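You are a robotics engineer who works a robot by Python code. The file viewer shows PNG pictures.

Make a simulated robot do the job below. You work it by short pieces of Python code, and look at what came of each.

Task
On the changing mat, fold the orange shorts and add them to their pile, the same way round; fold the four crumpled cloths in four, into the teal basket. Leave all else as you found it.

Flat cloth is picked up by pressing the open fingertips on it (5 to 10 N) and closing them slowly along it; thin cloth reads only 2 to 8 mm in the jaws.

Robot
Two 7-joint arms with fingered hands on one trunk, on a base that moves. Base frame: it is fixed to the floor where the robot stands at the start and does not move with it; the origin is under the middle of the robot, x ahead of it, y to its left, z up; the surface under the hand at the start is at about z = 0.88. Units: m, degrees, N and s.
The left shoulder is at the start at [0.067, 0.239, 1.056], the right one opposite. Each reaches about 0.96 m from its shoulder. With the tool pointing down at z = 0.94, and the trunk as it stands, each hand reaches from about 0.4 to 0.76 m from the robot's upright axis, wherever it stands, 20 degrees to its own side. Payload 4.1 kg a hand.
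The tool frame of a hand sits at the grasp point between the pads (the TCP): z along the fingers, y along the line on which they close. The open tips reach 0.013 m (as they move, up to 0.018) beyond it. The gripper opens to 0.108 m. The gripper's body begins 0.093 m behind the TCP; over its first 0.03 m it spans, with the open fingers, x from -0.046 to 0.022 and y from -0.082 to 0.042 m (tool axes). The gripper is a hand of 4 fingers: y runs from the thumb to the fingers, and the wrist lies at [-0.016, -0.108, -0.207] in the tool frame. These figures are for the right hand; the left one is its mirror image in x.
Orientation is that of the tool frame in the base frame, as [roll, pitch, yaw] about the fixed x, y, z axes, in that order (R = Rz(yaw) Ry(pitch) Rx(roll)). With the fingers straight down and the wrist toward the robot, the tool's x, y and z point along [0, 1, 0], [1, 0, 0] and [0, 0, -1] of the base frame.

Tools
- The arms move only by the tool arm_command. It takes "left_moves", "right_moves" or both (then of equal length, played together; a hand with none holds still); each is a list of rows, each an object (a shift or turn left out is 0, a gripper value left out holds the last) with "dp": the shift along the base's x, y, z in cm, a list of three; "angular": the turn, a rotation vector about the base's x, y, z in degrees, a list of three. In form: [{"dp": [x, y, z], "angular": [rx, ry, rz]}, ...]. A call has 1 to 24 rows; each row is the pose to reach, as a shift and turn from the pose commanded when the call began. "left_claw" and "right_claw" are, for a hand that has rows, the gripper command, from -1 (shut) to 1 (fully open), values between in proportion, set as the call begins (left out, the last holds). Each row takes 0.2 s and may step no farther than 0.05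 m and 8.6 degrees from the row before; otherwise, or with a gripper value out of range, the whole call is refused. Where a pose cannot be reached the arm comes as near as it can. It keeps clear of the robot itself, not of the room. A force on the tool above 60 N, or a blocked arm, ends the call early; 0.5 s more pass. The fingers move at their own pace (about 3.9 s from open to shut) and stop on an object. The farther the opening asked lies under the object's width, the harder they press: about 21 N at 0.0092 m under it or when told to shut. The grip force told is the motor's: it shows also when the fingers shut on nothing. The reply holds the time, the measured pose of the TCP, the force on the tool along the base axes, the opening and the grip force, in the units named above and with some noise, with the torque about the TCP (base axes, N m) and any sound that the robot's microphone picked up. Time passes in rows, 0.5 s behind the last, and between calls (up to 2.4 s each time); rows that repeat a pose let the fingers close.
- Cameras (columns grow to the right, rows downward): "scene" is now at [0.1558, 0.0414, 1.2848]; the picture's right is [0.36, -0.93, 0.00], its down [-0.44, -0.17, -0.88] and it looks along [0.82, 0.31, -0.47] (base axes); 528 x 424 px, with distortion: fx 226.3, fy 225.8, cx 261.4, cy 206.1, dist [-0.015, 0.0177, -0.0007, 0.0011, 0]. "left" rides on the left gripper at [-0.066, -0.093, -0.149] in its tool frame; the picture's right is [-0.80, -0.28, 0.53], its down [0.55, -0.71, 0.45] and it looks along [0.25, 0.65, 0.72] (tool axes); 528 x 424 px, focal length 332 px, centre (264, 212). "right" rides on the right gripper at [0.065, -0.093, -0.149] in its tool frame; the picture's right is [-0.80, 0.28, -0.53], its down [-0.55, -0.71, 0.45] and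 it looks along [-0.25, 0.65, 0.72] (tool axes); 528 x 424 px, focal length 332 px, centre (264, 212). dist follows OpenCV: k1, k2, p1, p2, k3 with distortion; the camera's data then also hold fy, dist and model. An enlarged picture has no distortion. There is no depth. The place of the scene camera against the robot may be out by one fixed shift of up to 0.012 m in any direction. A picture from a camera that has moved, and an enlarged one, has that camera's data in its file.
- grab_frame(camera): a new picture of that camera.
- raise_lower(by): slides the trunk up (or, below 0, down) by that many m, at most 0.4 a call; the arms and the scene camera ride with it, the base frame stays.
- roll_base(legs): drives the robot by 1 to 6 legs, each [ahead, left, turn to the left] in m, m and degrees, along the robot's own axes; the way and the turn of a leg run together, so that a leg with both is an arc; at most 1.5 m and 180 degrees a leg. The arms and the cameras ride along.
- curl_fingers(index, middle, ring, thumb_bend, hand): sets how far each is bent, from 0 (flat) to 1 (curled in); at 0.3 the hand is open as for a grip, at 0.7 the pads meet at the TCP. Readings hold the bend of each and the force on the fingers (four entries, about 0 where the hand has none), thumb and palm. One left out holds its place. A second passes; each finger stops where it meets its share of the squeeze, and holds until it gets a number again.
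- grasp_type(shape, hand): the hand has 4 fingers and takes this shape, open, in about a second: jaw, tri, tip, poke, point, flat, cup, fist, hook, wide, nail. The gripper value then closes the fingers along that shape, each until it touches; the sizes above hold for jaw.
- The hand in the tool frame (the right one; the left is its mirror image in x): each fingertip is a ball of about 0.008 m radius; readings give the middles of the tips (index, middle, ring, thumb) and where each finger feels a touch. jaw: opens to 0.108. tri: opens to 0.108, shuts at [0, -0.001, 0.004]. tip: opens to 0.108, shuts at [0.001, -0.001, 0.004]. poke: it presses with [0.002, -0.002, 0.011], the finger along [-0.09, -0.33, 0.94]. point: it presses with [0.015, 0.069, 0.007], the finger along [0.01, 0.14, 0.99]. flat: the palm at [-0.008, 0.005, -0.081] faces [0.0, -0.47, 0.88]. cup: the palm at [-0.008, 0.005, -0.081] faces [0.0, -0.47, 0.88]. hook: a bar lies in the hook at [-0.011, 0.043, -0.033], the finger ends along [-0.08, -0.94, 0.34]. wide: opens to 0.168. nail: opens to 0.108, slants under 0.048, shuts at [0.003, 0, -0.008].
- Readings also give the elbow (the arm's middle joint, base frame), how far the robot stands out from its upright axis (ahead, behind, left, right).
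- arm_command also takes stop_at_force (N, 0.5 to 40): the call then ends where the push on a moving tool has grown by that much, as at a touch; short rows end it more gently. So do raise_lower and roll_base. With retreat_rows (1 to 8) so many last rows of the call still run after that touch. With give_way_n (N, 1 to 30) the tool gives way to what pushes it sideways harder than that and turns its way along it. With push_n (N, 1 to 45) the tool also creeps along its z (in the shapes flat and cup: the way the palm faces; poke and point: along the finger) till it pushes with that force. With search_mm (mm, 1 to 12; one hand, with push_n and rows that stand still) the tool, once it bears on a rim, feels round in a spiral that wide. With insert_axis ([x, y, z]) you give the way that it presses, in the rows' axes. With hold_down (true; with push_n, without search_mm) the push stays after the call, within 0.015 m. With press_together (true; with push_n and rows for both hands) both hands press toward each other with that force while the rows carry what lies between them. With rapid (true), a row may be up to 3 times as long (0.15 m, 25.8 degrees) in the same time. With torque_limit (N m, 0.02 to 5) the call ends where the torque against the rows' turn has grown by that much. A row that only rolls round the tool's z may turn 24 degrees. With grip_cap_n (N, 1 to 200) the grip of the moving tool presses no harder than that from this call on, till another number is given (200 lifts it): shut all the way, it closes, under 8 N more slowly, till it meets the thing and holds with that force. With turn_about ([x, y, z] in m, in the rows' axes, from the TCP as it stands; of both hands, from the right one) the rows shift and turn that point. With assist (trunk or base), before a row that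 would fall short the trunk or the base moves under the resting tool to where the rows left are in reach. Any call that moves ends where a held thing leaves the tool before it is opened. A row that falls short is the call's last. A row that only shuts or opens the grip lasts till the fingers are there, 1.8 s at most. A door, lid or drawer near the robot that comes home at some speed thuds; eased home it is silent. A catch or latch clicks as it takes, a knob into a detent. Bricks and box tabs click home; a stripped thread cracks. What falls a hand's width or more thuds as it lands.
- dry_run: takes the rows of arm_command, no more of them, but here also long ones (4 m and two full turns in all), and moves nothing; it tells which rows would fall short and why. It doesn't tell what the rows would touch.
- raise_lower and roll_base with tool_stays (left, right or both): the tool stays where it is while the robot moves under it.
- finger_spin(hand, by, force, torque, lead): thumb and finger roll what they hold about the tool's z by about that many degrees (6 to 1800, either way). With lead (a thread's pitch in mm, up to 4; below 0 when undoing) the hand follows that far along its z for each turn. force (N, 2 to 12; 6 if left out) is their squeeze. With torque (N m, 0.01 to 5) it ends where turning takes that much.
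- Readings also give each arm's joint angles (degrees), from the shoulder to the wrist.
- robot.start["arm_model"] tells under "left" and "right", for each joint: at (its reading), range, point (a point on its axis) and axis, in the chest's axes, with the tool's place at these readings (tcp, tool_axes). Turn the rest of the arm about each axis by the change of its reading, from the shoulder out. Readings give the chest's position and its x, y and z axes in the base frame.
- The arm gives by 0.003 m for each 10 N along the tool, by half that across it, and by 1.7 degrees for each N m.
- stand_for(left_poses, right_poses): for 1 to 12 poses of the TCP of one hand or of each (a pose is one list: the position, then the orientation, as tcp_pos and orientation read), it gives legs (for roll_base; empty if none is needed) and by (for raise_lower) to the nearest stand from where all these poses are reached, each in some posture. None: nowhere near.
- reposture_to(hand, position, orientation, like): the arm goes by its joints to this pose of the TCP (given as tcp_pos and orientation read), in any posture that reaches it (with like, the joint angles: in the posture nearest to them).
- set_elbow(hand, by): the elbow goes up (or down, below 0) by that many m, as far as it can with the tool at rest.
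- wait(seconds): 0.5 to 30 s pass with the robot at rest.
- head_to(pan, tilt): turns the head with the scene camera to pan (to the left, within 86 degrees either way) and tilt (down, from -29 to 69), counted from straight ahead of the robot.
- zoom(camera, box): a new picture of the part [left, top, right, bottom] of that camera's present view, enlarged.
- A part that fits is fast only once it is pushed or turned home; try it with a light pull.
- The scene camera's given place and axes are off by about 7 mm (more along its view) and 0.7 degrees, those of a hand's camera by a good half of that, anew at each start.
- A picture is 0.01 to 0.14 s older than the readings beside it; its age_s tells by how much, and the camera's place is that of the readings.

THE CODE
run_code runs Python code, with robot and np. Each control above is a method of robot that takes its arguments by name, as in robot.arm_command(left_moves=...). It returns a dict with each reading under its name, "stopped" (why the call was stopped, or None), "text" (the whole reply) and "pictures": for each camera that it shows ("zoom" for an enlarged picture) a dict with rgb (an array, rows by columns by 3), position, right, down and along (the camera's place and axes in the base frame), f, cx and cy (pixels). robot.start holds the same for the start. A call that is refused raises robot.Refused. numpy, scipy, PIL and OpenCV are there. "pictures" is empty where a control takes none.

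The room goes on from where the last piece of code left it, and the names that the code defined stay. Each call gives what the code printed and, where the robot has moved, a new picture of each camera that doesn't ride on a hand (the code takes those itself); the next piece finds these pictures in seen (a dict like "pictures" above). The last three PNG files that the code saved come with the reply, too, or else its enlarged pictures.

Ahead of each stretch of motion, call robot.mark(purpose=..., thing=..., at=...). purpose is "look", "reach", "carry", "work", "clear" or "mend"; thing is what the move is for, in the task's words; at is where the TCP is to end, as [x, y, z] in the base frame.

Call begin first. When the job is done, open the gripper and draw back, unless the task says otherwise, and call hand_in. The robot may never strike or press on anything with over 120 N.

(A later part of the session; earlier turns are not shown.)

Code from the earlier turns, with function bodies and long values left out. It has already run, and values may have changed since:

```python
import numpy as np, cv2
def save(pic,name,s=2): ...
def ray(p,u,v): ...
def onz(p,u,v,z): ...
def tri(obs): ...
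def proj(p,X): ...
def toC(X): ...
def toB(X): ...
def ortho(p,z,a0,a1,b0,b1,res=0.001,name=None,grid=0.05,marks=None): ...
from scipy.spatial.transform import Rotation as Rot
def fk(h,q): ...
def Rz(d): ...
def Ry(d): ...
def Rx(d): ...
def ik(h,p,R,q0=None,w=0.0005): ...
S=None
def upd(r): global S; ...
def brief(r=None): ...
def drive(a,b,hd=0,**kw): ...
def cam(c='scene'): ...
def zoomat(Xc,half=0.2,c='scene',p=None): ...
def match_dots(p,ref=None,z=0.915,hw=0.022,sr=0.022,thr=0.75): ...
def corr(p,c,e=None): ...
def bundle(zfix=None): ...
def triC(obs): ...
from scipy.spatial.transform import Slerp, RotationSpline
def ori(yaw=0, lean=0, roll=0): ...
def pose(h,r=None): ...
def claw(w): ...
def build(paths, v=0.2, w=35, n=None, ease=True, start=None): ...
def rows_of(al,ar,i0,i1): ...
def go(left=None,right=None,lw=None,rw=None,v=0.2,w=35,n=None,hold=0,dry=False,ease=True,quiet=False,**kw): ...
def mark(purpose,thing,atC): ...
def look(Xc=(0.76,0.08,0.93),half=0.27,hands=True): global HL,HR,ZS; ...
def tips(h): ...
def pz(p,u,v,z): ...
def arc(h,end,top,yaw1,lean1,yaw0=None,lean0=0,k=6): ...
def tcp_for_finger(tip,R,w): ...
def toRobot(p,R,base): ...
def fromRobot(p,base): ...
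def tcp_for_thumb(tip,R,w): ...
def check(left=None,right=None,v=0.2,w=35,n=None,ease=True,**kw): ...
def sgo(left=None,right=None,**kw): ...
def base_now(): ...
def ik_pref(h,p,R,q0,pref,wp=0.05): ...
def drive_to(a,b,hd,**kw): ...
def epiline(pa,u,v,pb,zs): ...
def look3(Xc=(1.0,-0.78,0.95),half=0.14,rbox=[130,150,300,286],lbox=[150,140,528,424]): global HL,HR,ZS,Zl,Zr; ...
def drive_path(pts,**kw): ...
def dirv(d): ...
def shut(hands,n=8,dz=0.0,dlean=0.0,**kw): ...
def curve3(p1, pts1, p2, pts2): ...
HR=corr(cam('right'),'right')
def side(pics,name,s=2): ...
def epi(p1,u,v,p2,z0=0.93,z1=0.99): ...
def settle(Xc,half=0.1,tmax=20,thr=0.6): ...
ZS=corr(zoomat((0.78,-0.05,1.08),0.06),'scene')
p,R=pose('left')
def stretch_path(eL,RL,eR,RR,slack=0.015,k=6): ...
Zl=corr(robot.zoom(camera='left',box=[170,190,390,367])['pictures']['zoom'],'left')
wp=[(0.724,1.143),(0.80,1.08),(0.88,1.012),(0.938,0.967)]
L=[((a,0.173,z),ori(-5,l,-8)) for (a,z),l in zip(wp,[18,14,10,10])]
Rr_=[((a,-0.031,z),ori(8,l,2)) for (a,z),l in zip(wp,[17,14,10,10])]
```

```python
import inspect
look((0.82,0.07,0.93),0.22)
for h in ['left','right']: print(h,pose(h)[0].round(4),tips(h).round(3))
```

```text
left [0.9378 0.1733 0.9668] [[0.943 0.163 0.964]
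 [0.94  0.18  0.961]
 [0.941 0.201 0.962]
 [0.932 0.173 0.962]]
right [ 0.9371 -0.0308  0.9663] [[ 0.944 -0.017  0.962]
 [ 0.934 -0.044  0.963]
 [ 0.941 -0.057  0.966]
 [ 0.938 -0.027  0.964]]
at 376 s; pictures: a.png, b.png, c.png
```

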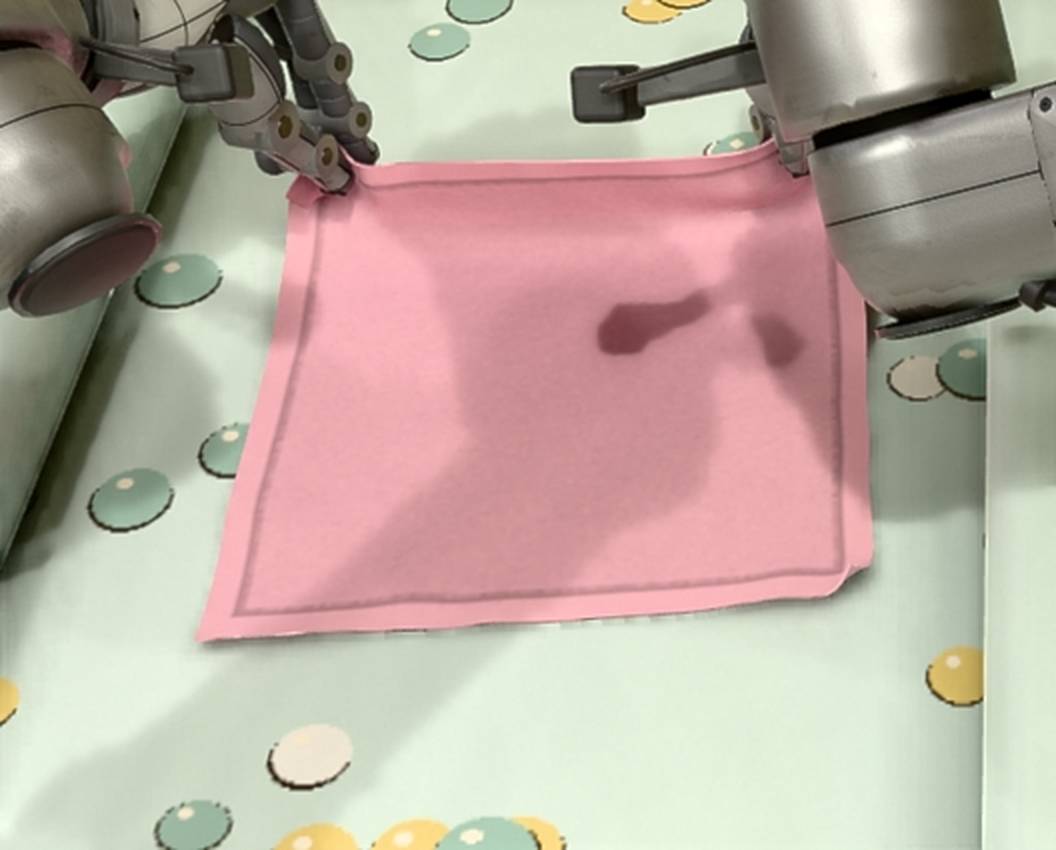

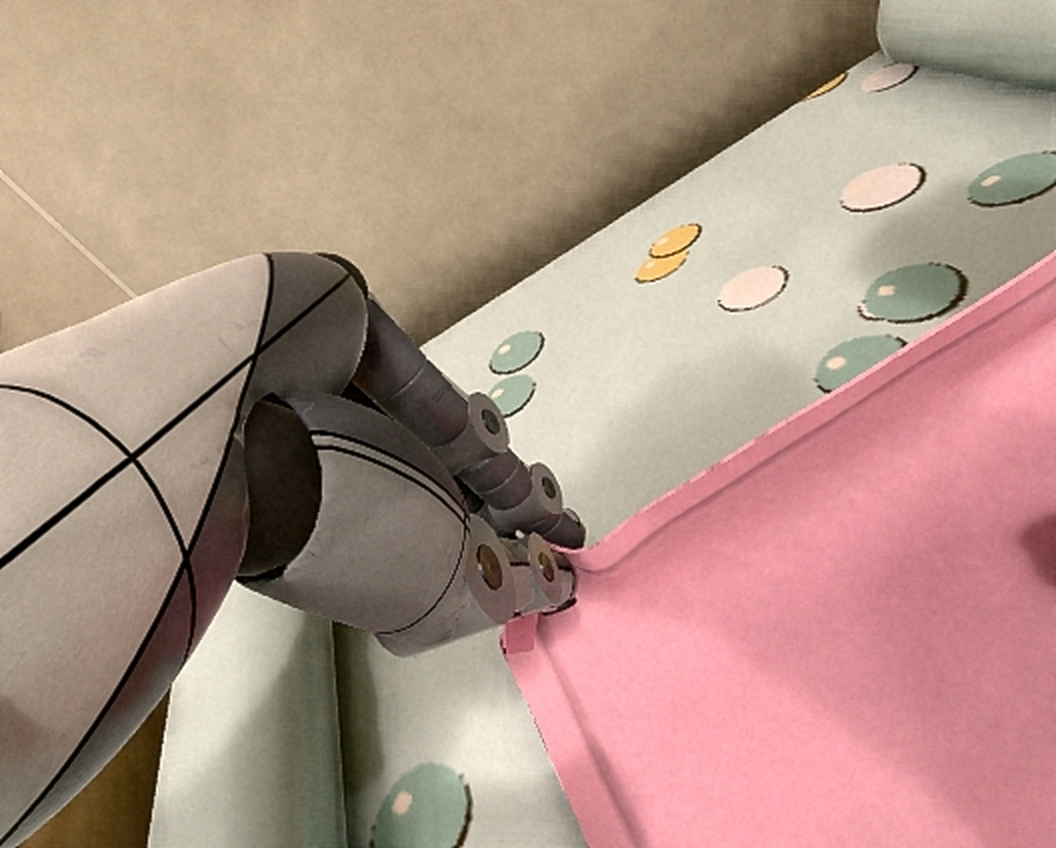

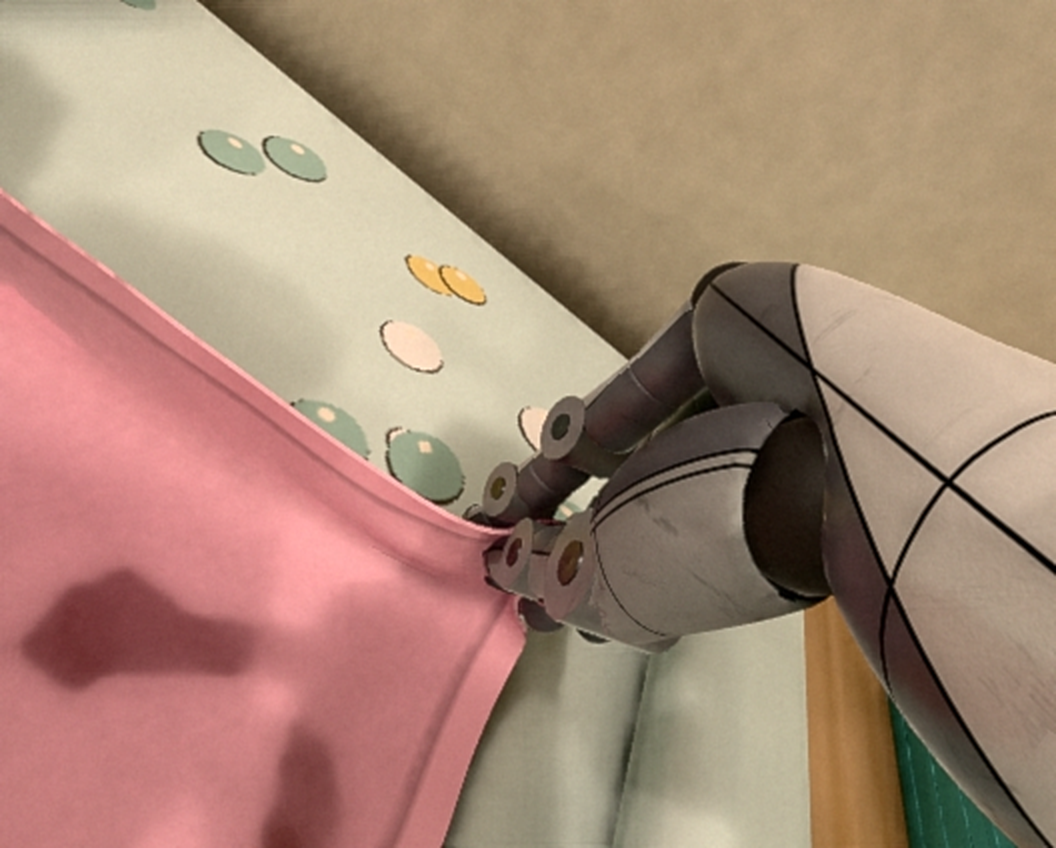

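```python
for uv in [(195,640),(876,593),(832,596),(872,560),(500,630),(240,470),(870,400),(289,200),(310,175)]:
    print(uv,pz(ZS,*uv,0.919).round(4))
ortho(ZS,0.919,0.62,1.02,-0.13,0.27,0.0005,'a.png');
for h in ['left','right']: print(h,S[h+'_elbow'] if h+'_elbow' in S else None)
print(S.keys())
```

```text
(195, 640) [0.7187 0.1897 0.919 ]
(876, 593) [ 0.7418 -0.0665  0.919 ]
(832, 596) [ 0.7403 -0.0496  0.919 ]
(872, 560) [ 0.7577 -0.0642  0.919 ]
(500, 630) [0.7238 0.0753 0.919 ]
(240, 470) [0.8023 0.1936 0.919 ]
(870, 400) [ 0.8413 -0.0594  0.919 ]
(289, 200) [0.9625 0.2112 0.919 ]
(310, 175) [0.9794 0.2055 0.919 ]
left [0.325, 0.519, 1.193]
right [0.712, -0.103, 1.278]
dict_keys(['stopped', 'text', 't', 'left_tcp_pos', 'left_orientation', 'left_ft_force', 'left_wrist_torque', 'left_width', 'left_finger_force', 'left_shape', 'left_bend', 'left_finger forces', 'left_fingertips', 'left_joint angles', 'left_elbow', 'right_tcp_pos', 'right_orientation', 'right_ft_force', 'right_wrist_torque', 'right_width', 'right_finger_force', 'right_shape', 'right_bend', 'right_finger forces', 'right_fingertips', 'right_joint angles', 'right_elbow', "left joints allow a turn about the tool's z of", "right joints allow a turn about the tool's z of", 'trunk travel left (down, up)', 'robot x, y, heading', 'stands out', 'chest position', 'chest axes', 'head pan, tilt', 'stops so far', 'pictures'])
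at 376 s; pictures: a.png
```

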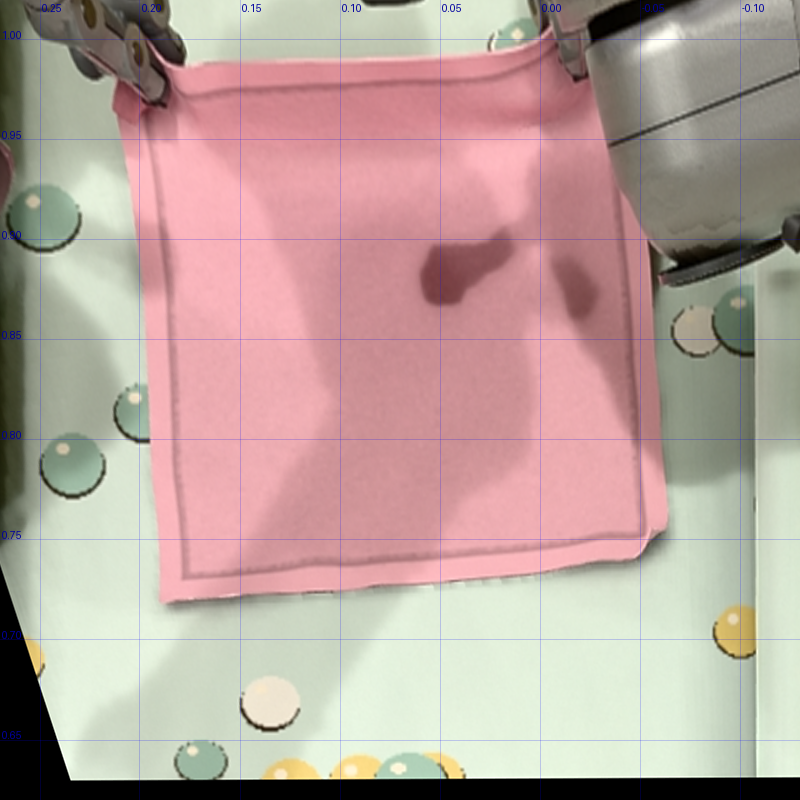

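```python
tl=np.array([0.737,0.167,0.939]);tr=np.array([0.753,-0.036,0.939])
pl=pose('left')[0];pr=pose('right')[0]
def fpath(p0,t,yaw0,yaw1):
    W=[]
    for s,z,le in [(0.2,0.973,12),(0.5,0.975,17),(0.8,0.969,23),(1.0,t[2],28)]:
        q=p0+(t-p0)*s;q[2]=z
        W.append((q,ori(yaw0+(yaw1-yaw0)*s,le,0)))
    return W
L=fpath(pl,tl,-5,-1);R_=fpath(pr,tr,8,10)
L=[(p,R@Rot.from_euler('y',0,degrees=True).as_matrix()) for p,R in L]
L=[(p,ori(-5+4*s,le,-8+3*s)) for (p,_),s,le in zip(L,[.2,.5,.8,1],[12,17,23,28])]
mark('work','pink cloth: first fold',tl)
sgo(left=L,right=R_,v=0.09)
look((0.80,0.07,0.93),0.2)
```

```text
L C=[0.7371 0.1668 0.939 ] rpy=[ -5.2 -28.   -1. ] F=[0.1 1.5 0.3] w=0.0000 g=20.8 ff=[0.1, 0.0, 0.1, 0.0, 0.1, 0.0] q=[  4  53 -40 116 -22 -41  80]
R C=[ 0.7535 -0.0357  0.939 ] rpy=[ -0.2 -27.7  10.1] F=[-1.   1.5  0.9] w=0.0000 g=21.3 ff=[0.0, 0.0, 0.1, 0.0, 0.0, 0.0] q=[  72   20 -112  103   -4  -84  124]
base C=[ 0.1619 -0.1271] hd=0.3 chest z=1.334 out=[0.62, 0.29, 0.62, 0.33] t=379.5
at 380 s; pictures: scene, a.png, b.png, c.png
```

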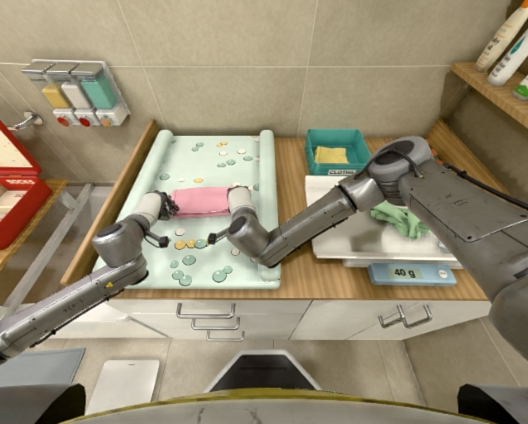

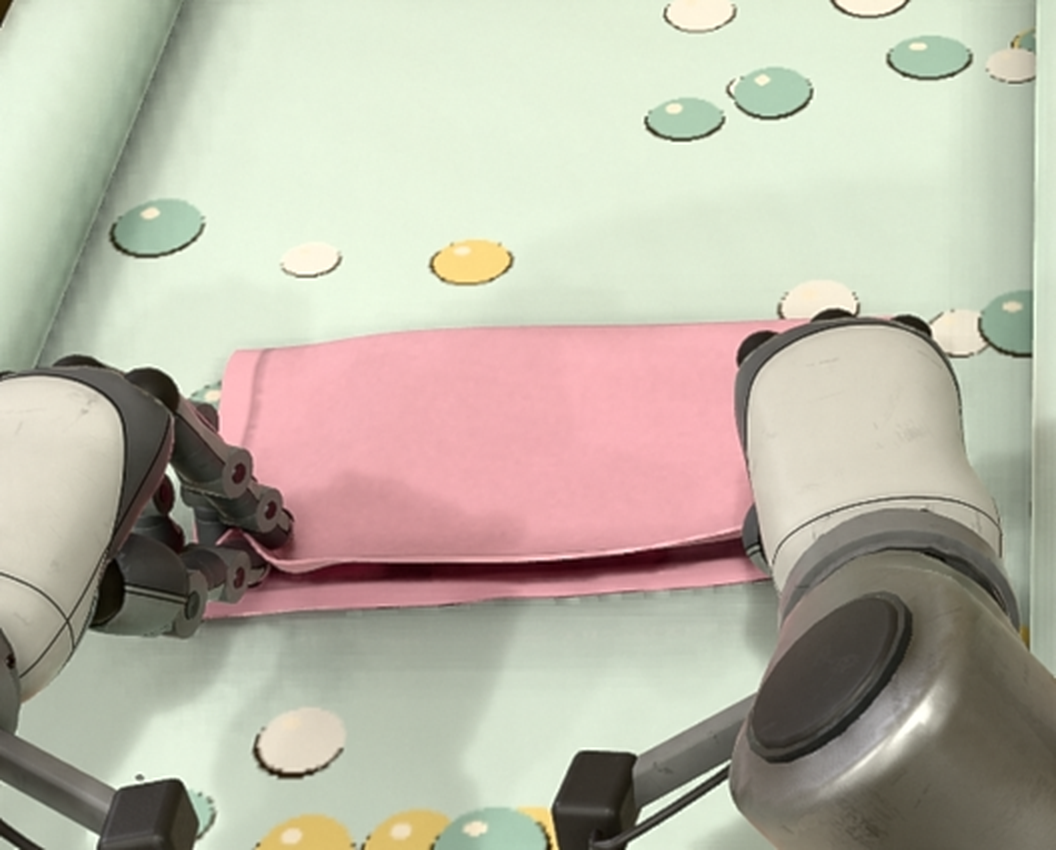

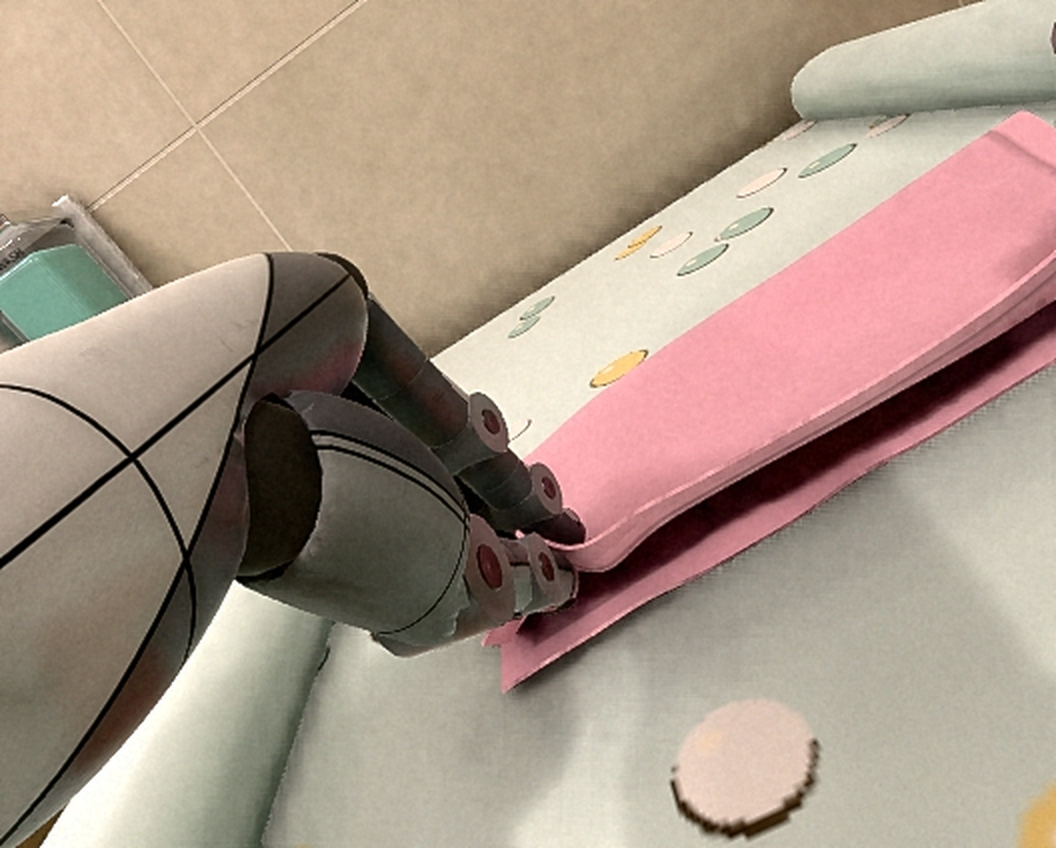

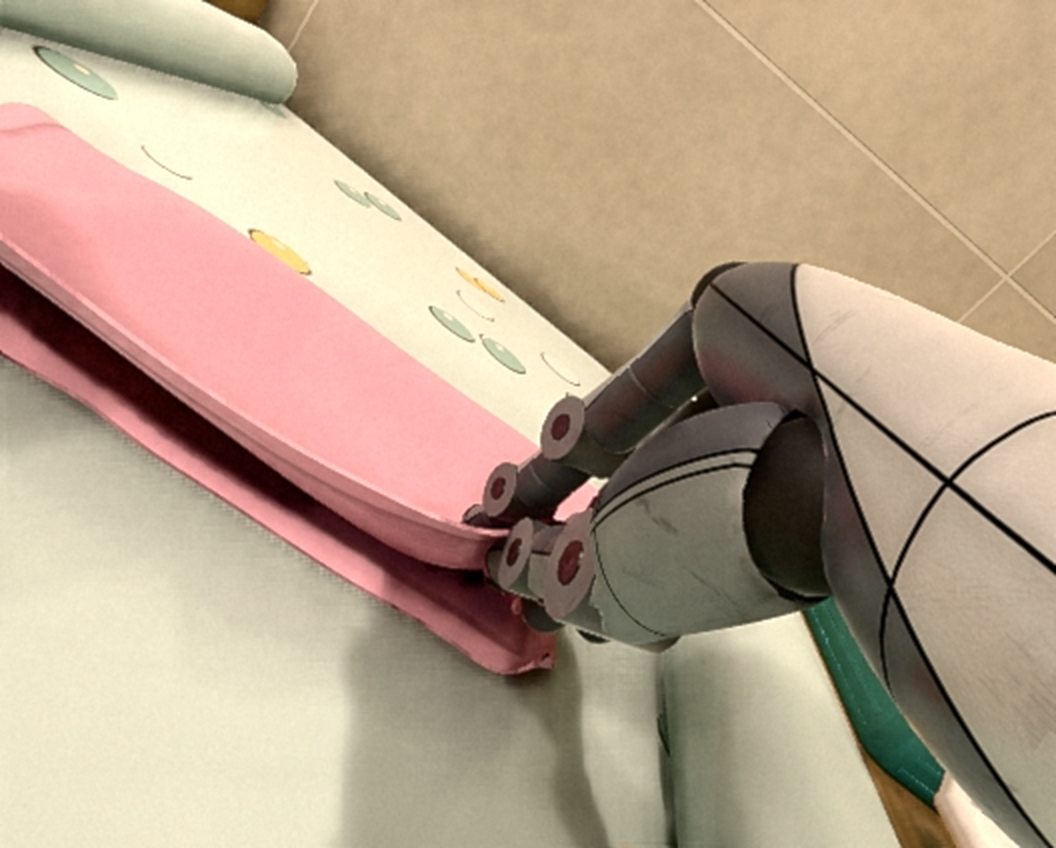

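```python
pl,Rl=pose('left');pr,Rr=pose('right')
mark('clear','pink cloth',pr+[-0.04,0,0.03])
d1=np.array([-0.006,0,0.001]);d2=np.array([-0.016,0,0.004]);d3=np.array([-0.035,0,0.02])
go(left=[(pl+d1,Rl),(pl+d2,Rl),(pl+d3,Rl)],right=[(pr+d1,Rr),(pr+d2,Rr),(pr+d3,Rr)],lw=0.025,rw=0.025,n=9)
look((0.78,0.07,0.93),0.2)
```

```text
L C=[0.7029 0.1671 0.9589] rpy=[ -5.2 -28.   -1.1] F=[-1.2  0.9 -0.3] w=0.0240 g=0.1 ff=[0.1, 0.0, 0.0, 0.1, 0.0, 0.0] q=[ -1  55 -38 123 -22 -44  79]
R C=[ 0.7187 -0.0362  0.9589] rpy=[ -0.1 -27.7  10.1] F=[-2.2  0.7 -0.7] w=0.0259 g=0.1 ff=[0.0, 0.1, 0.0, 0.0, 0.0, 0.0] q=[  72   20 -112  110   -3  -91  123]
base C=[ 0.1619 -0.1271] hd=0.3 chest z=1.334 out=[0.6, 0.29, 0.63, 0.34] t=381.8
at 382 s; pictures: scene, a.png, b.png, c.png
```

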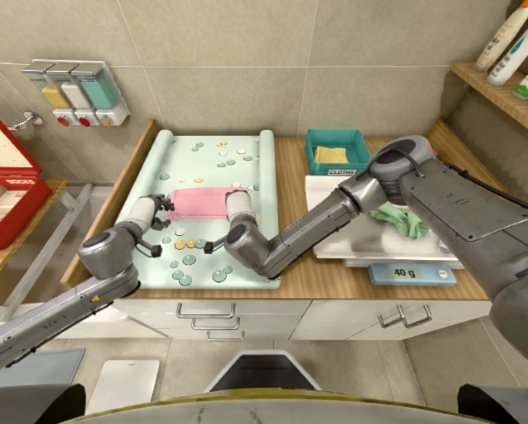

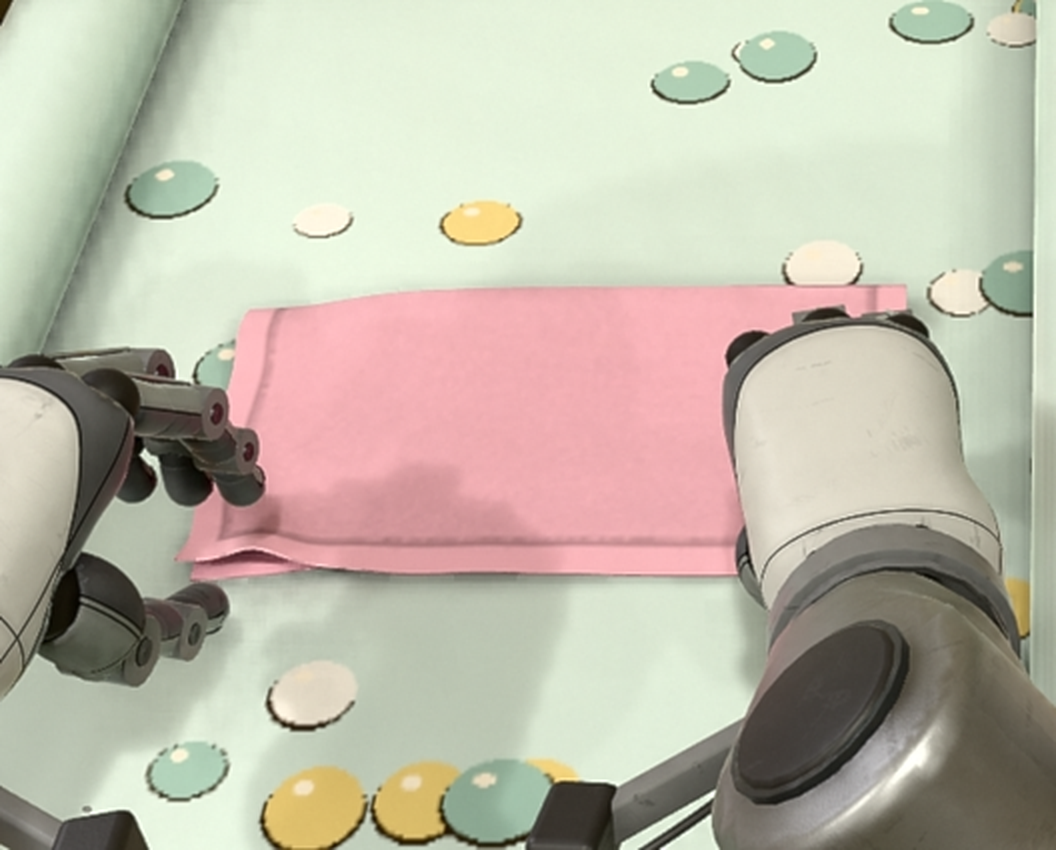

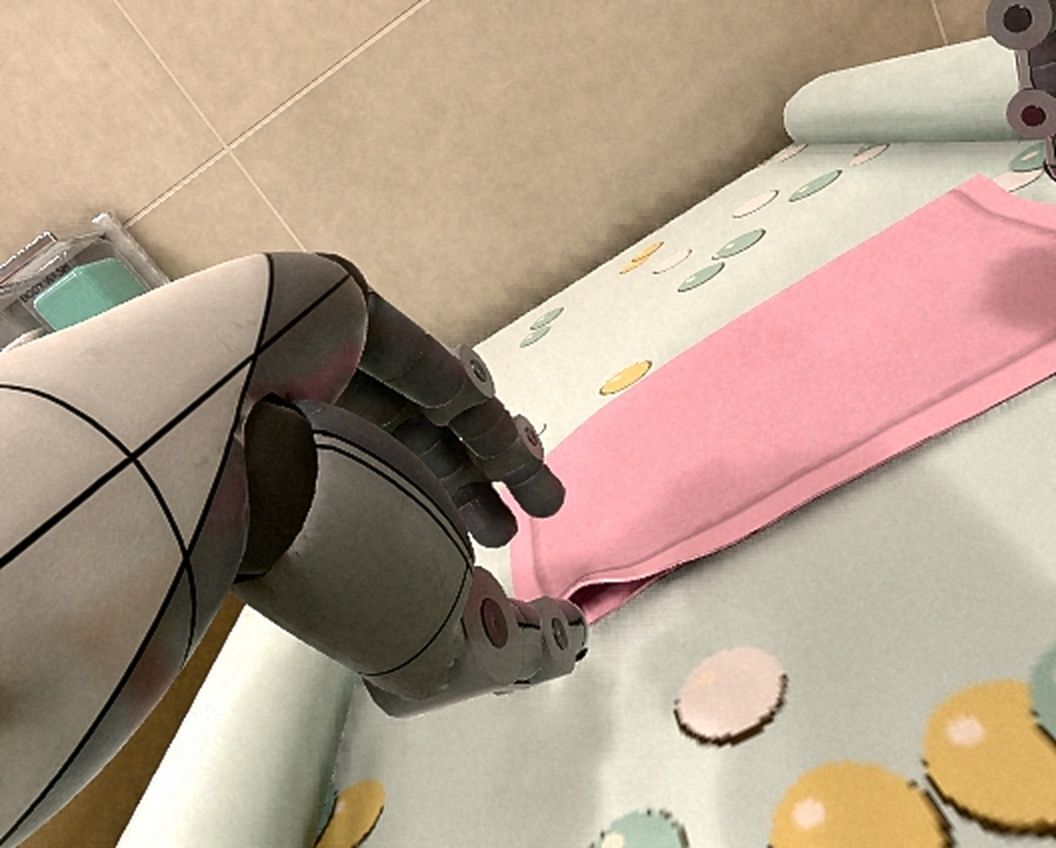

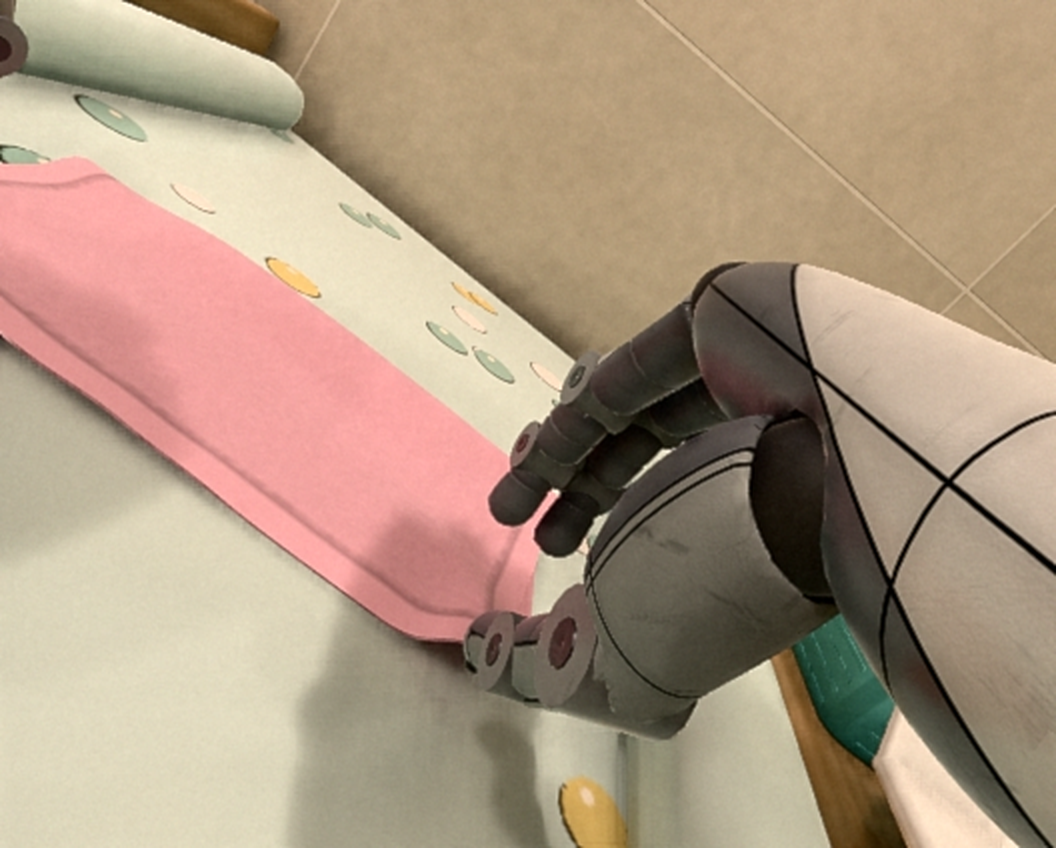

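```python
Zr=corr(robot.zoom(camera='right',box=[180,240,320,352])['pictures']['zoom'],'right');save(Zr,'b.png')
ortho(ZS,0.921,0.62,1.02,-0.13,0.27,0.0005,'a.png');
ortho(HR,0.921,0.62,1.02,-0.13,0.27,0.0005,'c.png');
print(tips('right').round(3))
```

```text
[[ 0.736 -0.025  0.964]
 [ 0.74  -0.042  0.964]
 [ 0.741 -0.061  0.968]
 [ 0.702 -0.041  0.946]]
at 382 s; pictures: b.png, a.png, c.png
```

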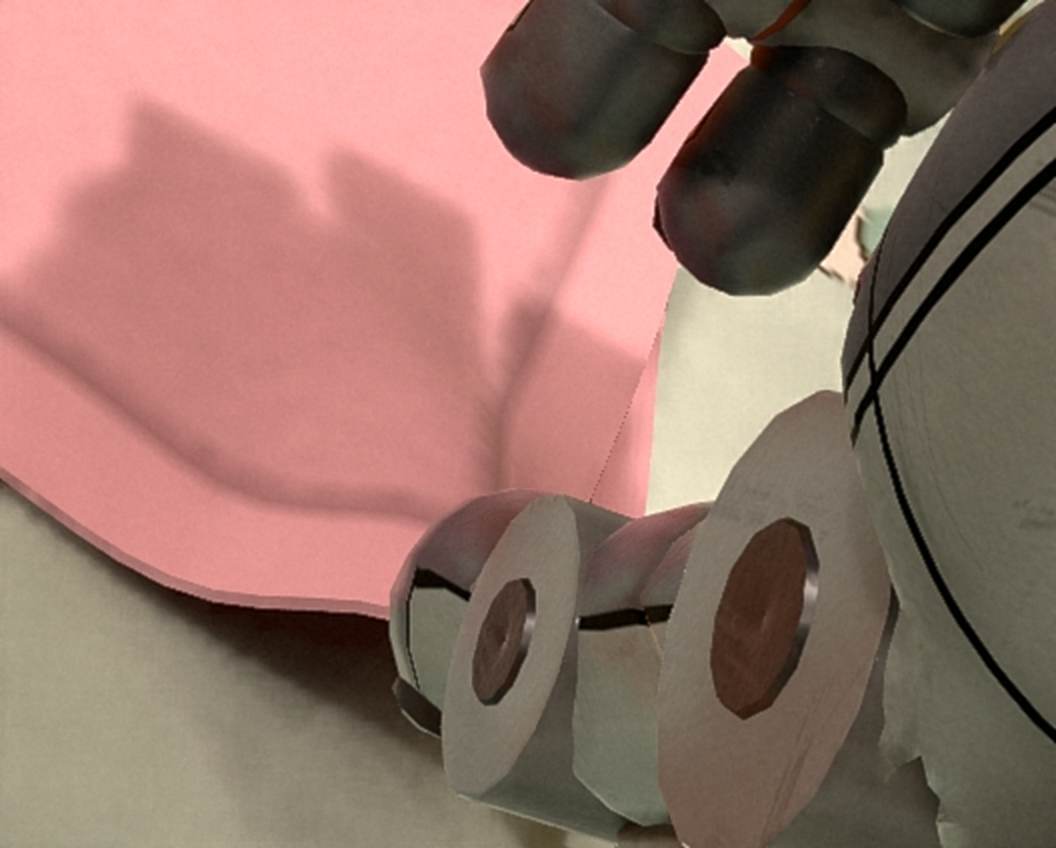

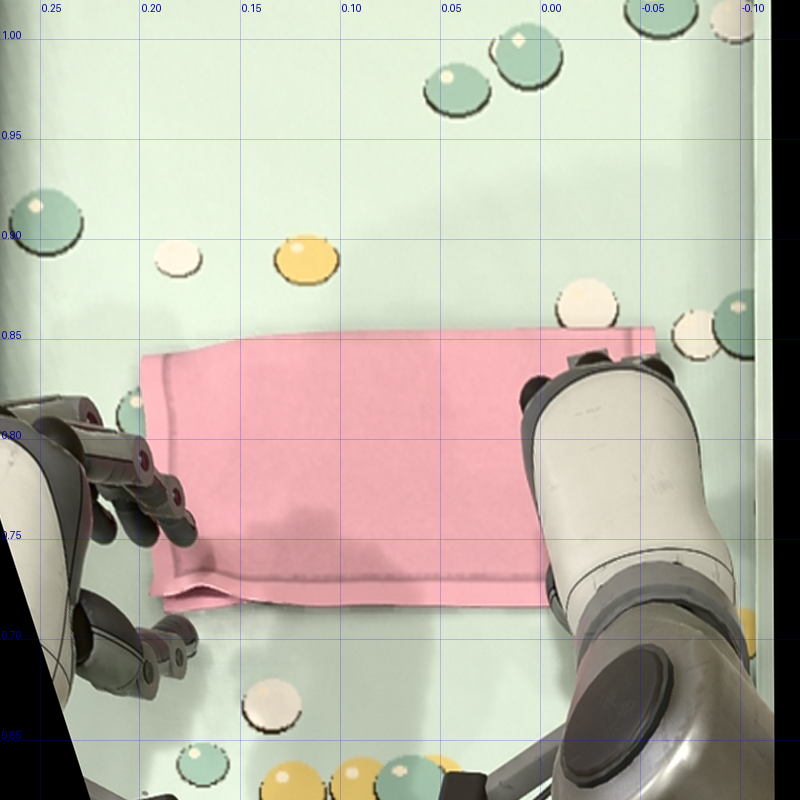

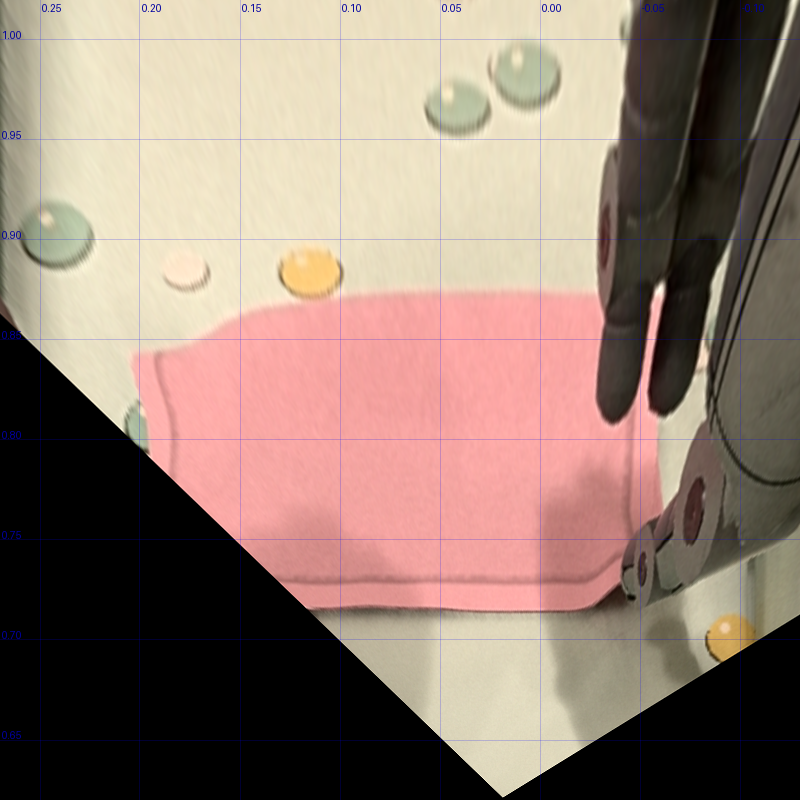

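```python
pl,Rl=pose('left');pr,Rr=pose('right')
cen=np.array([0.783,0.069,0.955])
mark('reach','pink cloth: second fold',cen)
L=[(np.array([0.695,0.18,0.99]),ori(-6,24,-6)),(np.array([0.72,0.22,1.03]),ori(-20,18,-8)),(np.array([0.75,0.245,1.05]),ori(-30,14,-10)),(np.array([0.77,0.25,1.05]),ori(-35,12,-10))]
R_=[(np.array([0.705,-0.034,0.985]),ori(14,24,0)),(np.array([0.735,0.0,0.995]),ori(42,14,0)),(np.array([0.77,0.05,0.98]),ori(76,5,0)),(cen,ori(92,0.8,0))]
sgo(left=L,right=R_,rw=0.065,v=0.15,w=38)
look((0.78,0.07,0.93),0.2)
print(tips('right').round(3))
```

```text
L C=[0.7692 0.2507 1.0508] rpy=[ -9.9 -12.3 -35.1] F=[-1.3  1.8  0. ] w=0.0240 g=0.0 ff=[0.0, 0.0, 0.0, 0.0, 0.0, 0.1] q=[  93   85 -134  108   44   14   53]
R C=[0.7823 0.0688 0.9551] rpy=[ 0.3 -1.1 92. ] F=[-1.8 -0.7  0.9] w=0.0648 g=0.0 ff=[0.0, 0.0, 0.0, 0.0, 0.0, 0.0] q=[  97    8 -133   62   20   26   82]
base C=[ 0.1619 -0.1271] hd=0.3 chest z=1.334 out=[0.69, 0.29, 0.65, 0.31] t=385.1
[[0.773 0.109 0.952]
 [0.79  0.109 0.951]
 [0.808 0.109 0.955]
 [0.787 0.028 0.952]]
at 385 s; pictures: scene, a.png, b.png, c.png
```

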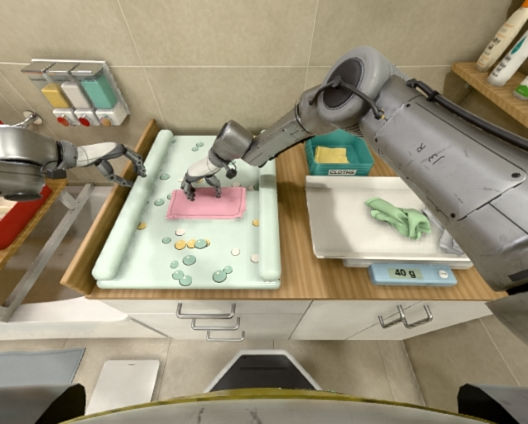

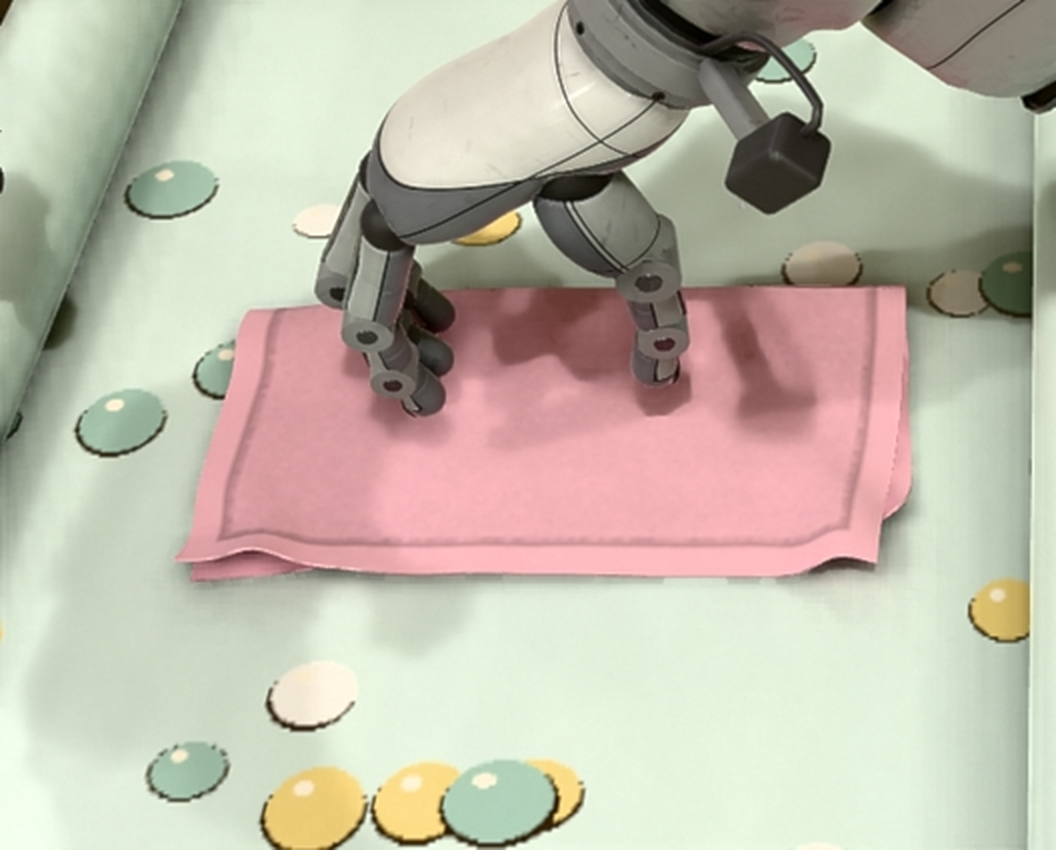

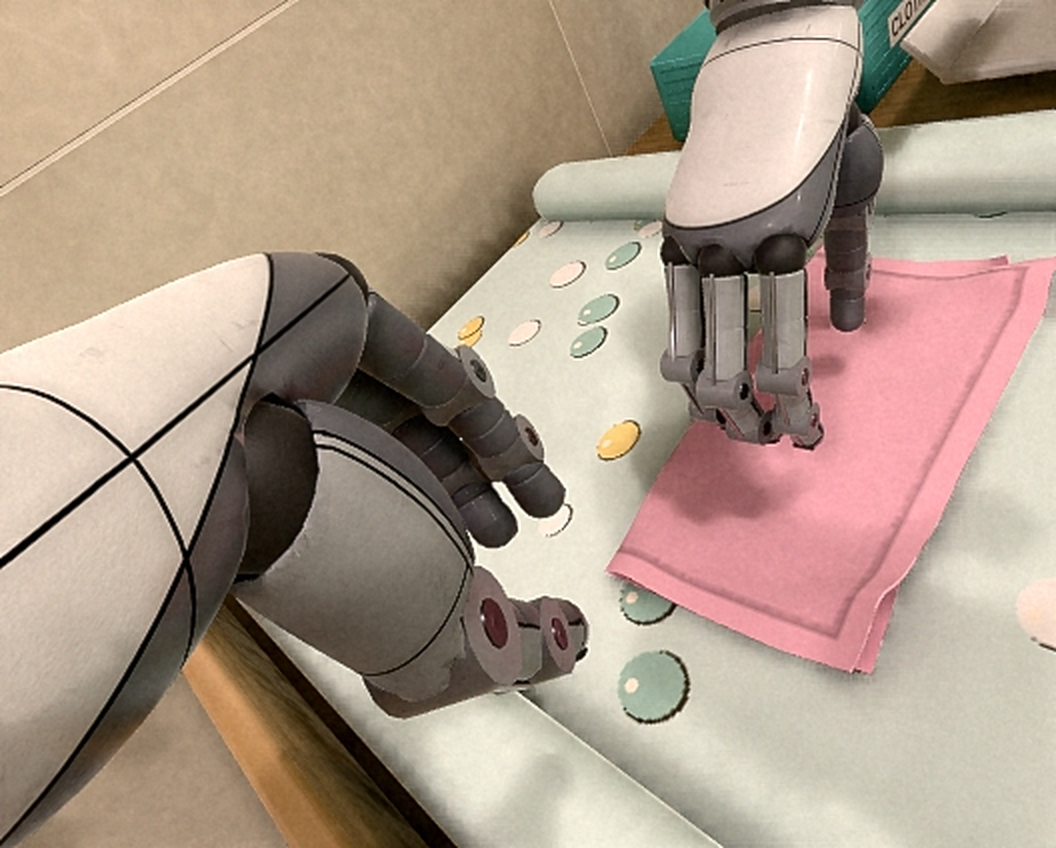

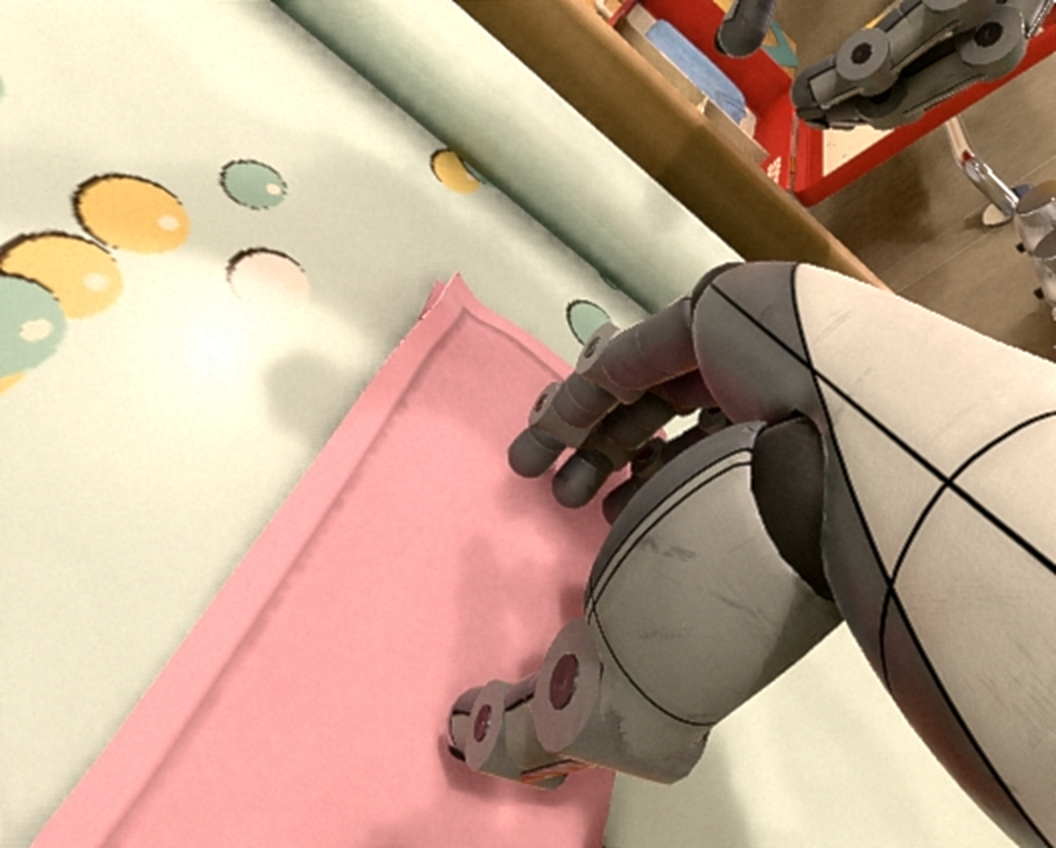

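```python
mark('work','pink cloth: second fold',(0.782,0.0685,0.926))
go(right=[(np.array([0.782,0.0685,0.9258]),ori(92,0.8,0))],n=7,hold=2)
if 4<S['right_ft_force'][2]<15:
    shut(['right'],13,dlean=1.2)
look((0.78,0.07,0.93),0.2)
```

```text
L C=[0.7697 0.2503 1.0505] rpy=[ -9.9 -12.3 -35.2] F=[-1.6  1.5  0.2] w=0.0240 g=0.1 ff=[0.1, 0.0, 0.0, 0.0, 0.0, 0.0] q=[  93   85 -134  108   44   14   53]
R C=[0.7827 0.0692 0.9282] rpy=[-0.2 -0.7 91.9] F=[-1.4 -0.8  6.6] w=0.0643 g=0.1 ff=[0.0, 0.1, 0.1, 0.1, 0.0, 0.0] q=[  93    6 -131   58   14   26   85]
base C=[ 0.1619 -0.1271] hd=0.3 chest z=1.334 out=[0.69, 0.29, 0.65, 0.31] t=387.1
L C=[0.7693 0.2502 1.0509] rpy=[ -9.9 -12.3 -35.2] F=[-1.7  1.5  0. ] w=0.0240 g=0.1 ff=[0.0, 0.0, 0.0, 0.0, 0.0, 0.0] q=[  93   85 -134  108   44   14   53]
R C=[0.7831 0.0693 0.9293] rpy=[-0.4 -1.5 91.7] F=[-2.3 -1.4  9.8] w=0.0000 g=21.5 ff=[0.0, 0.1, 0.1, 0.0, 0.1, 0.1] q=[  92    7 -130   58   14   26   84]
base C=[ 0.1619 -0.1271] hd=0.3 chest z=1.334 out=[0.68, 0.29, 0.65, 0.31] t=393.4
at 393 s; pictures: scene, a.png, b.png, c.png
```

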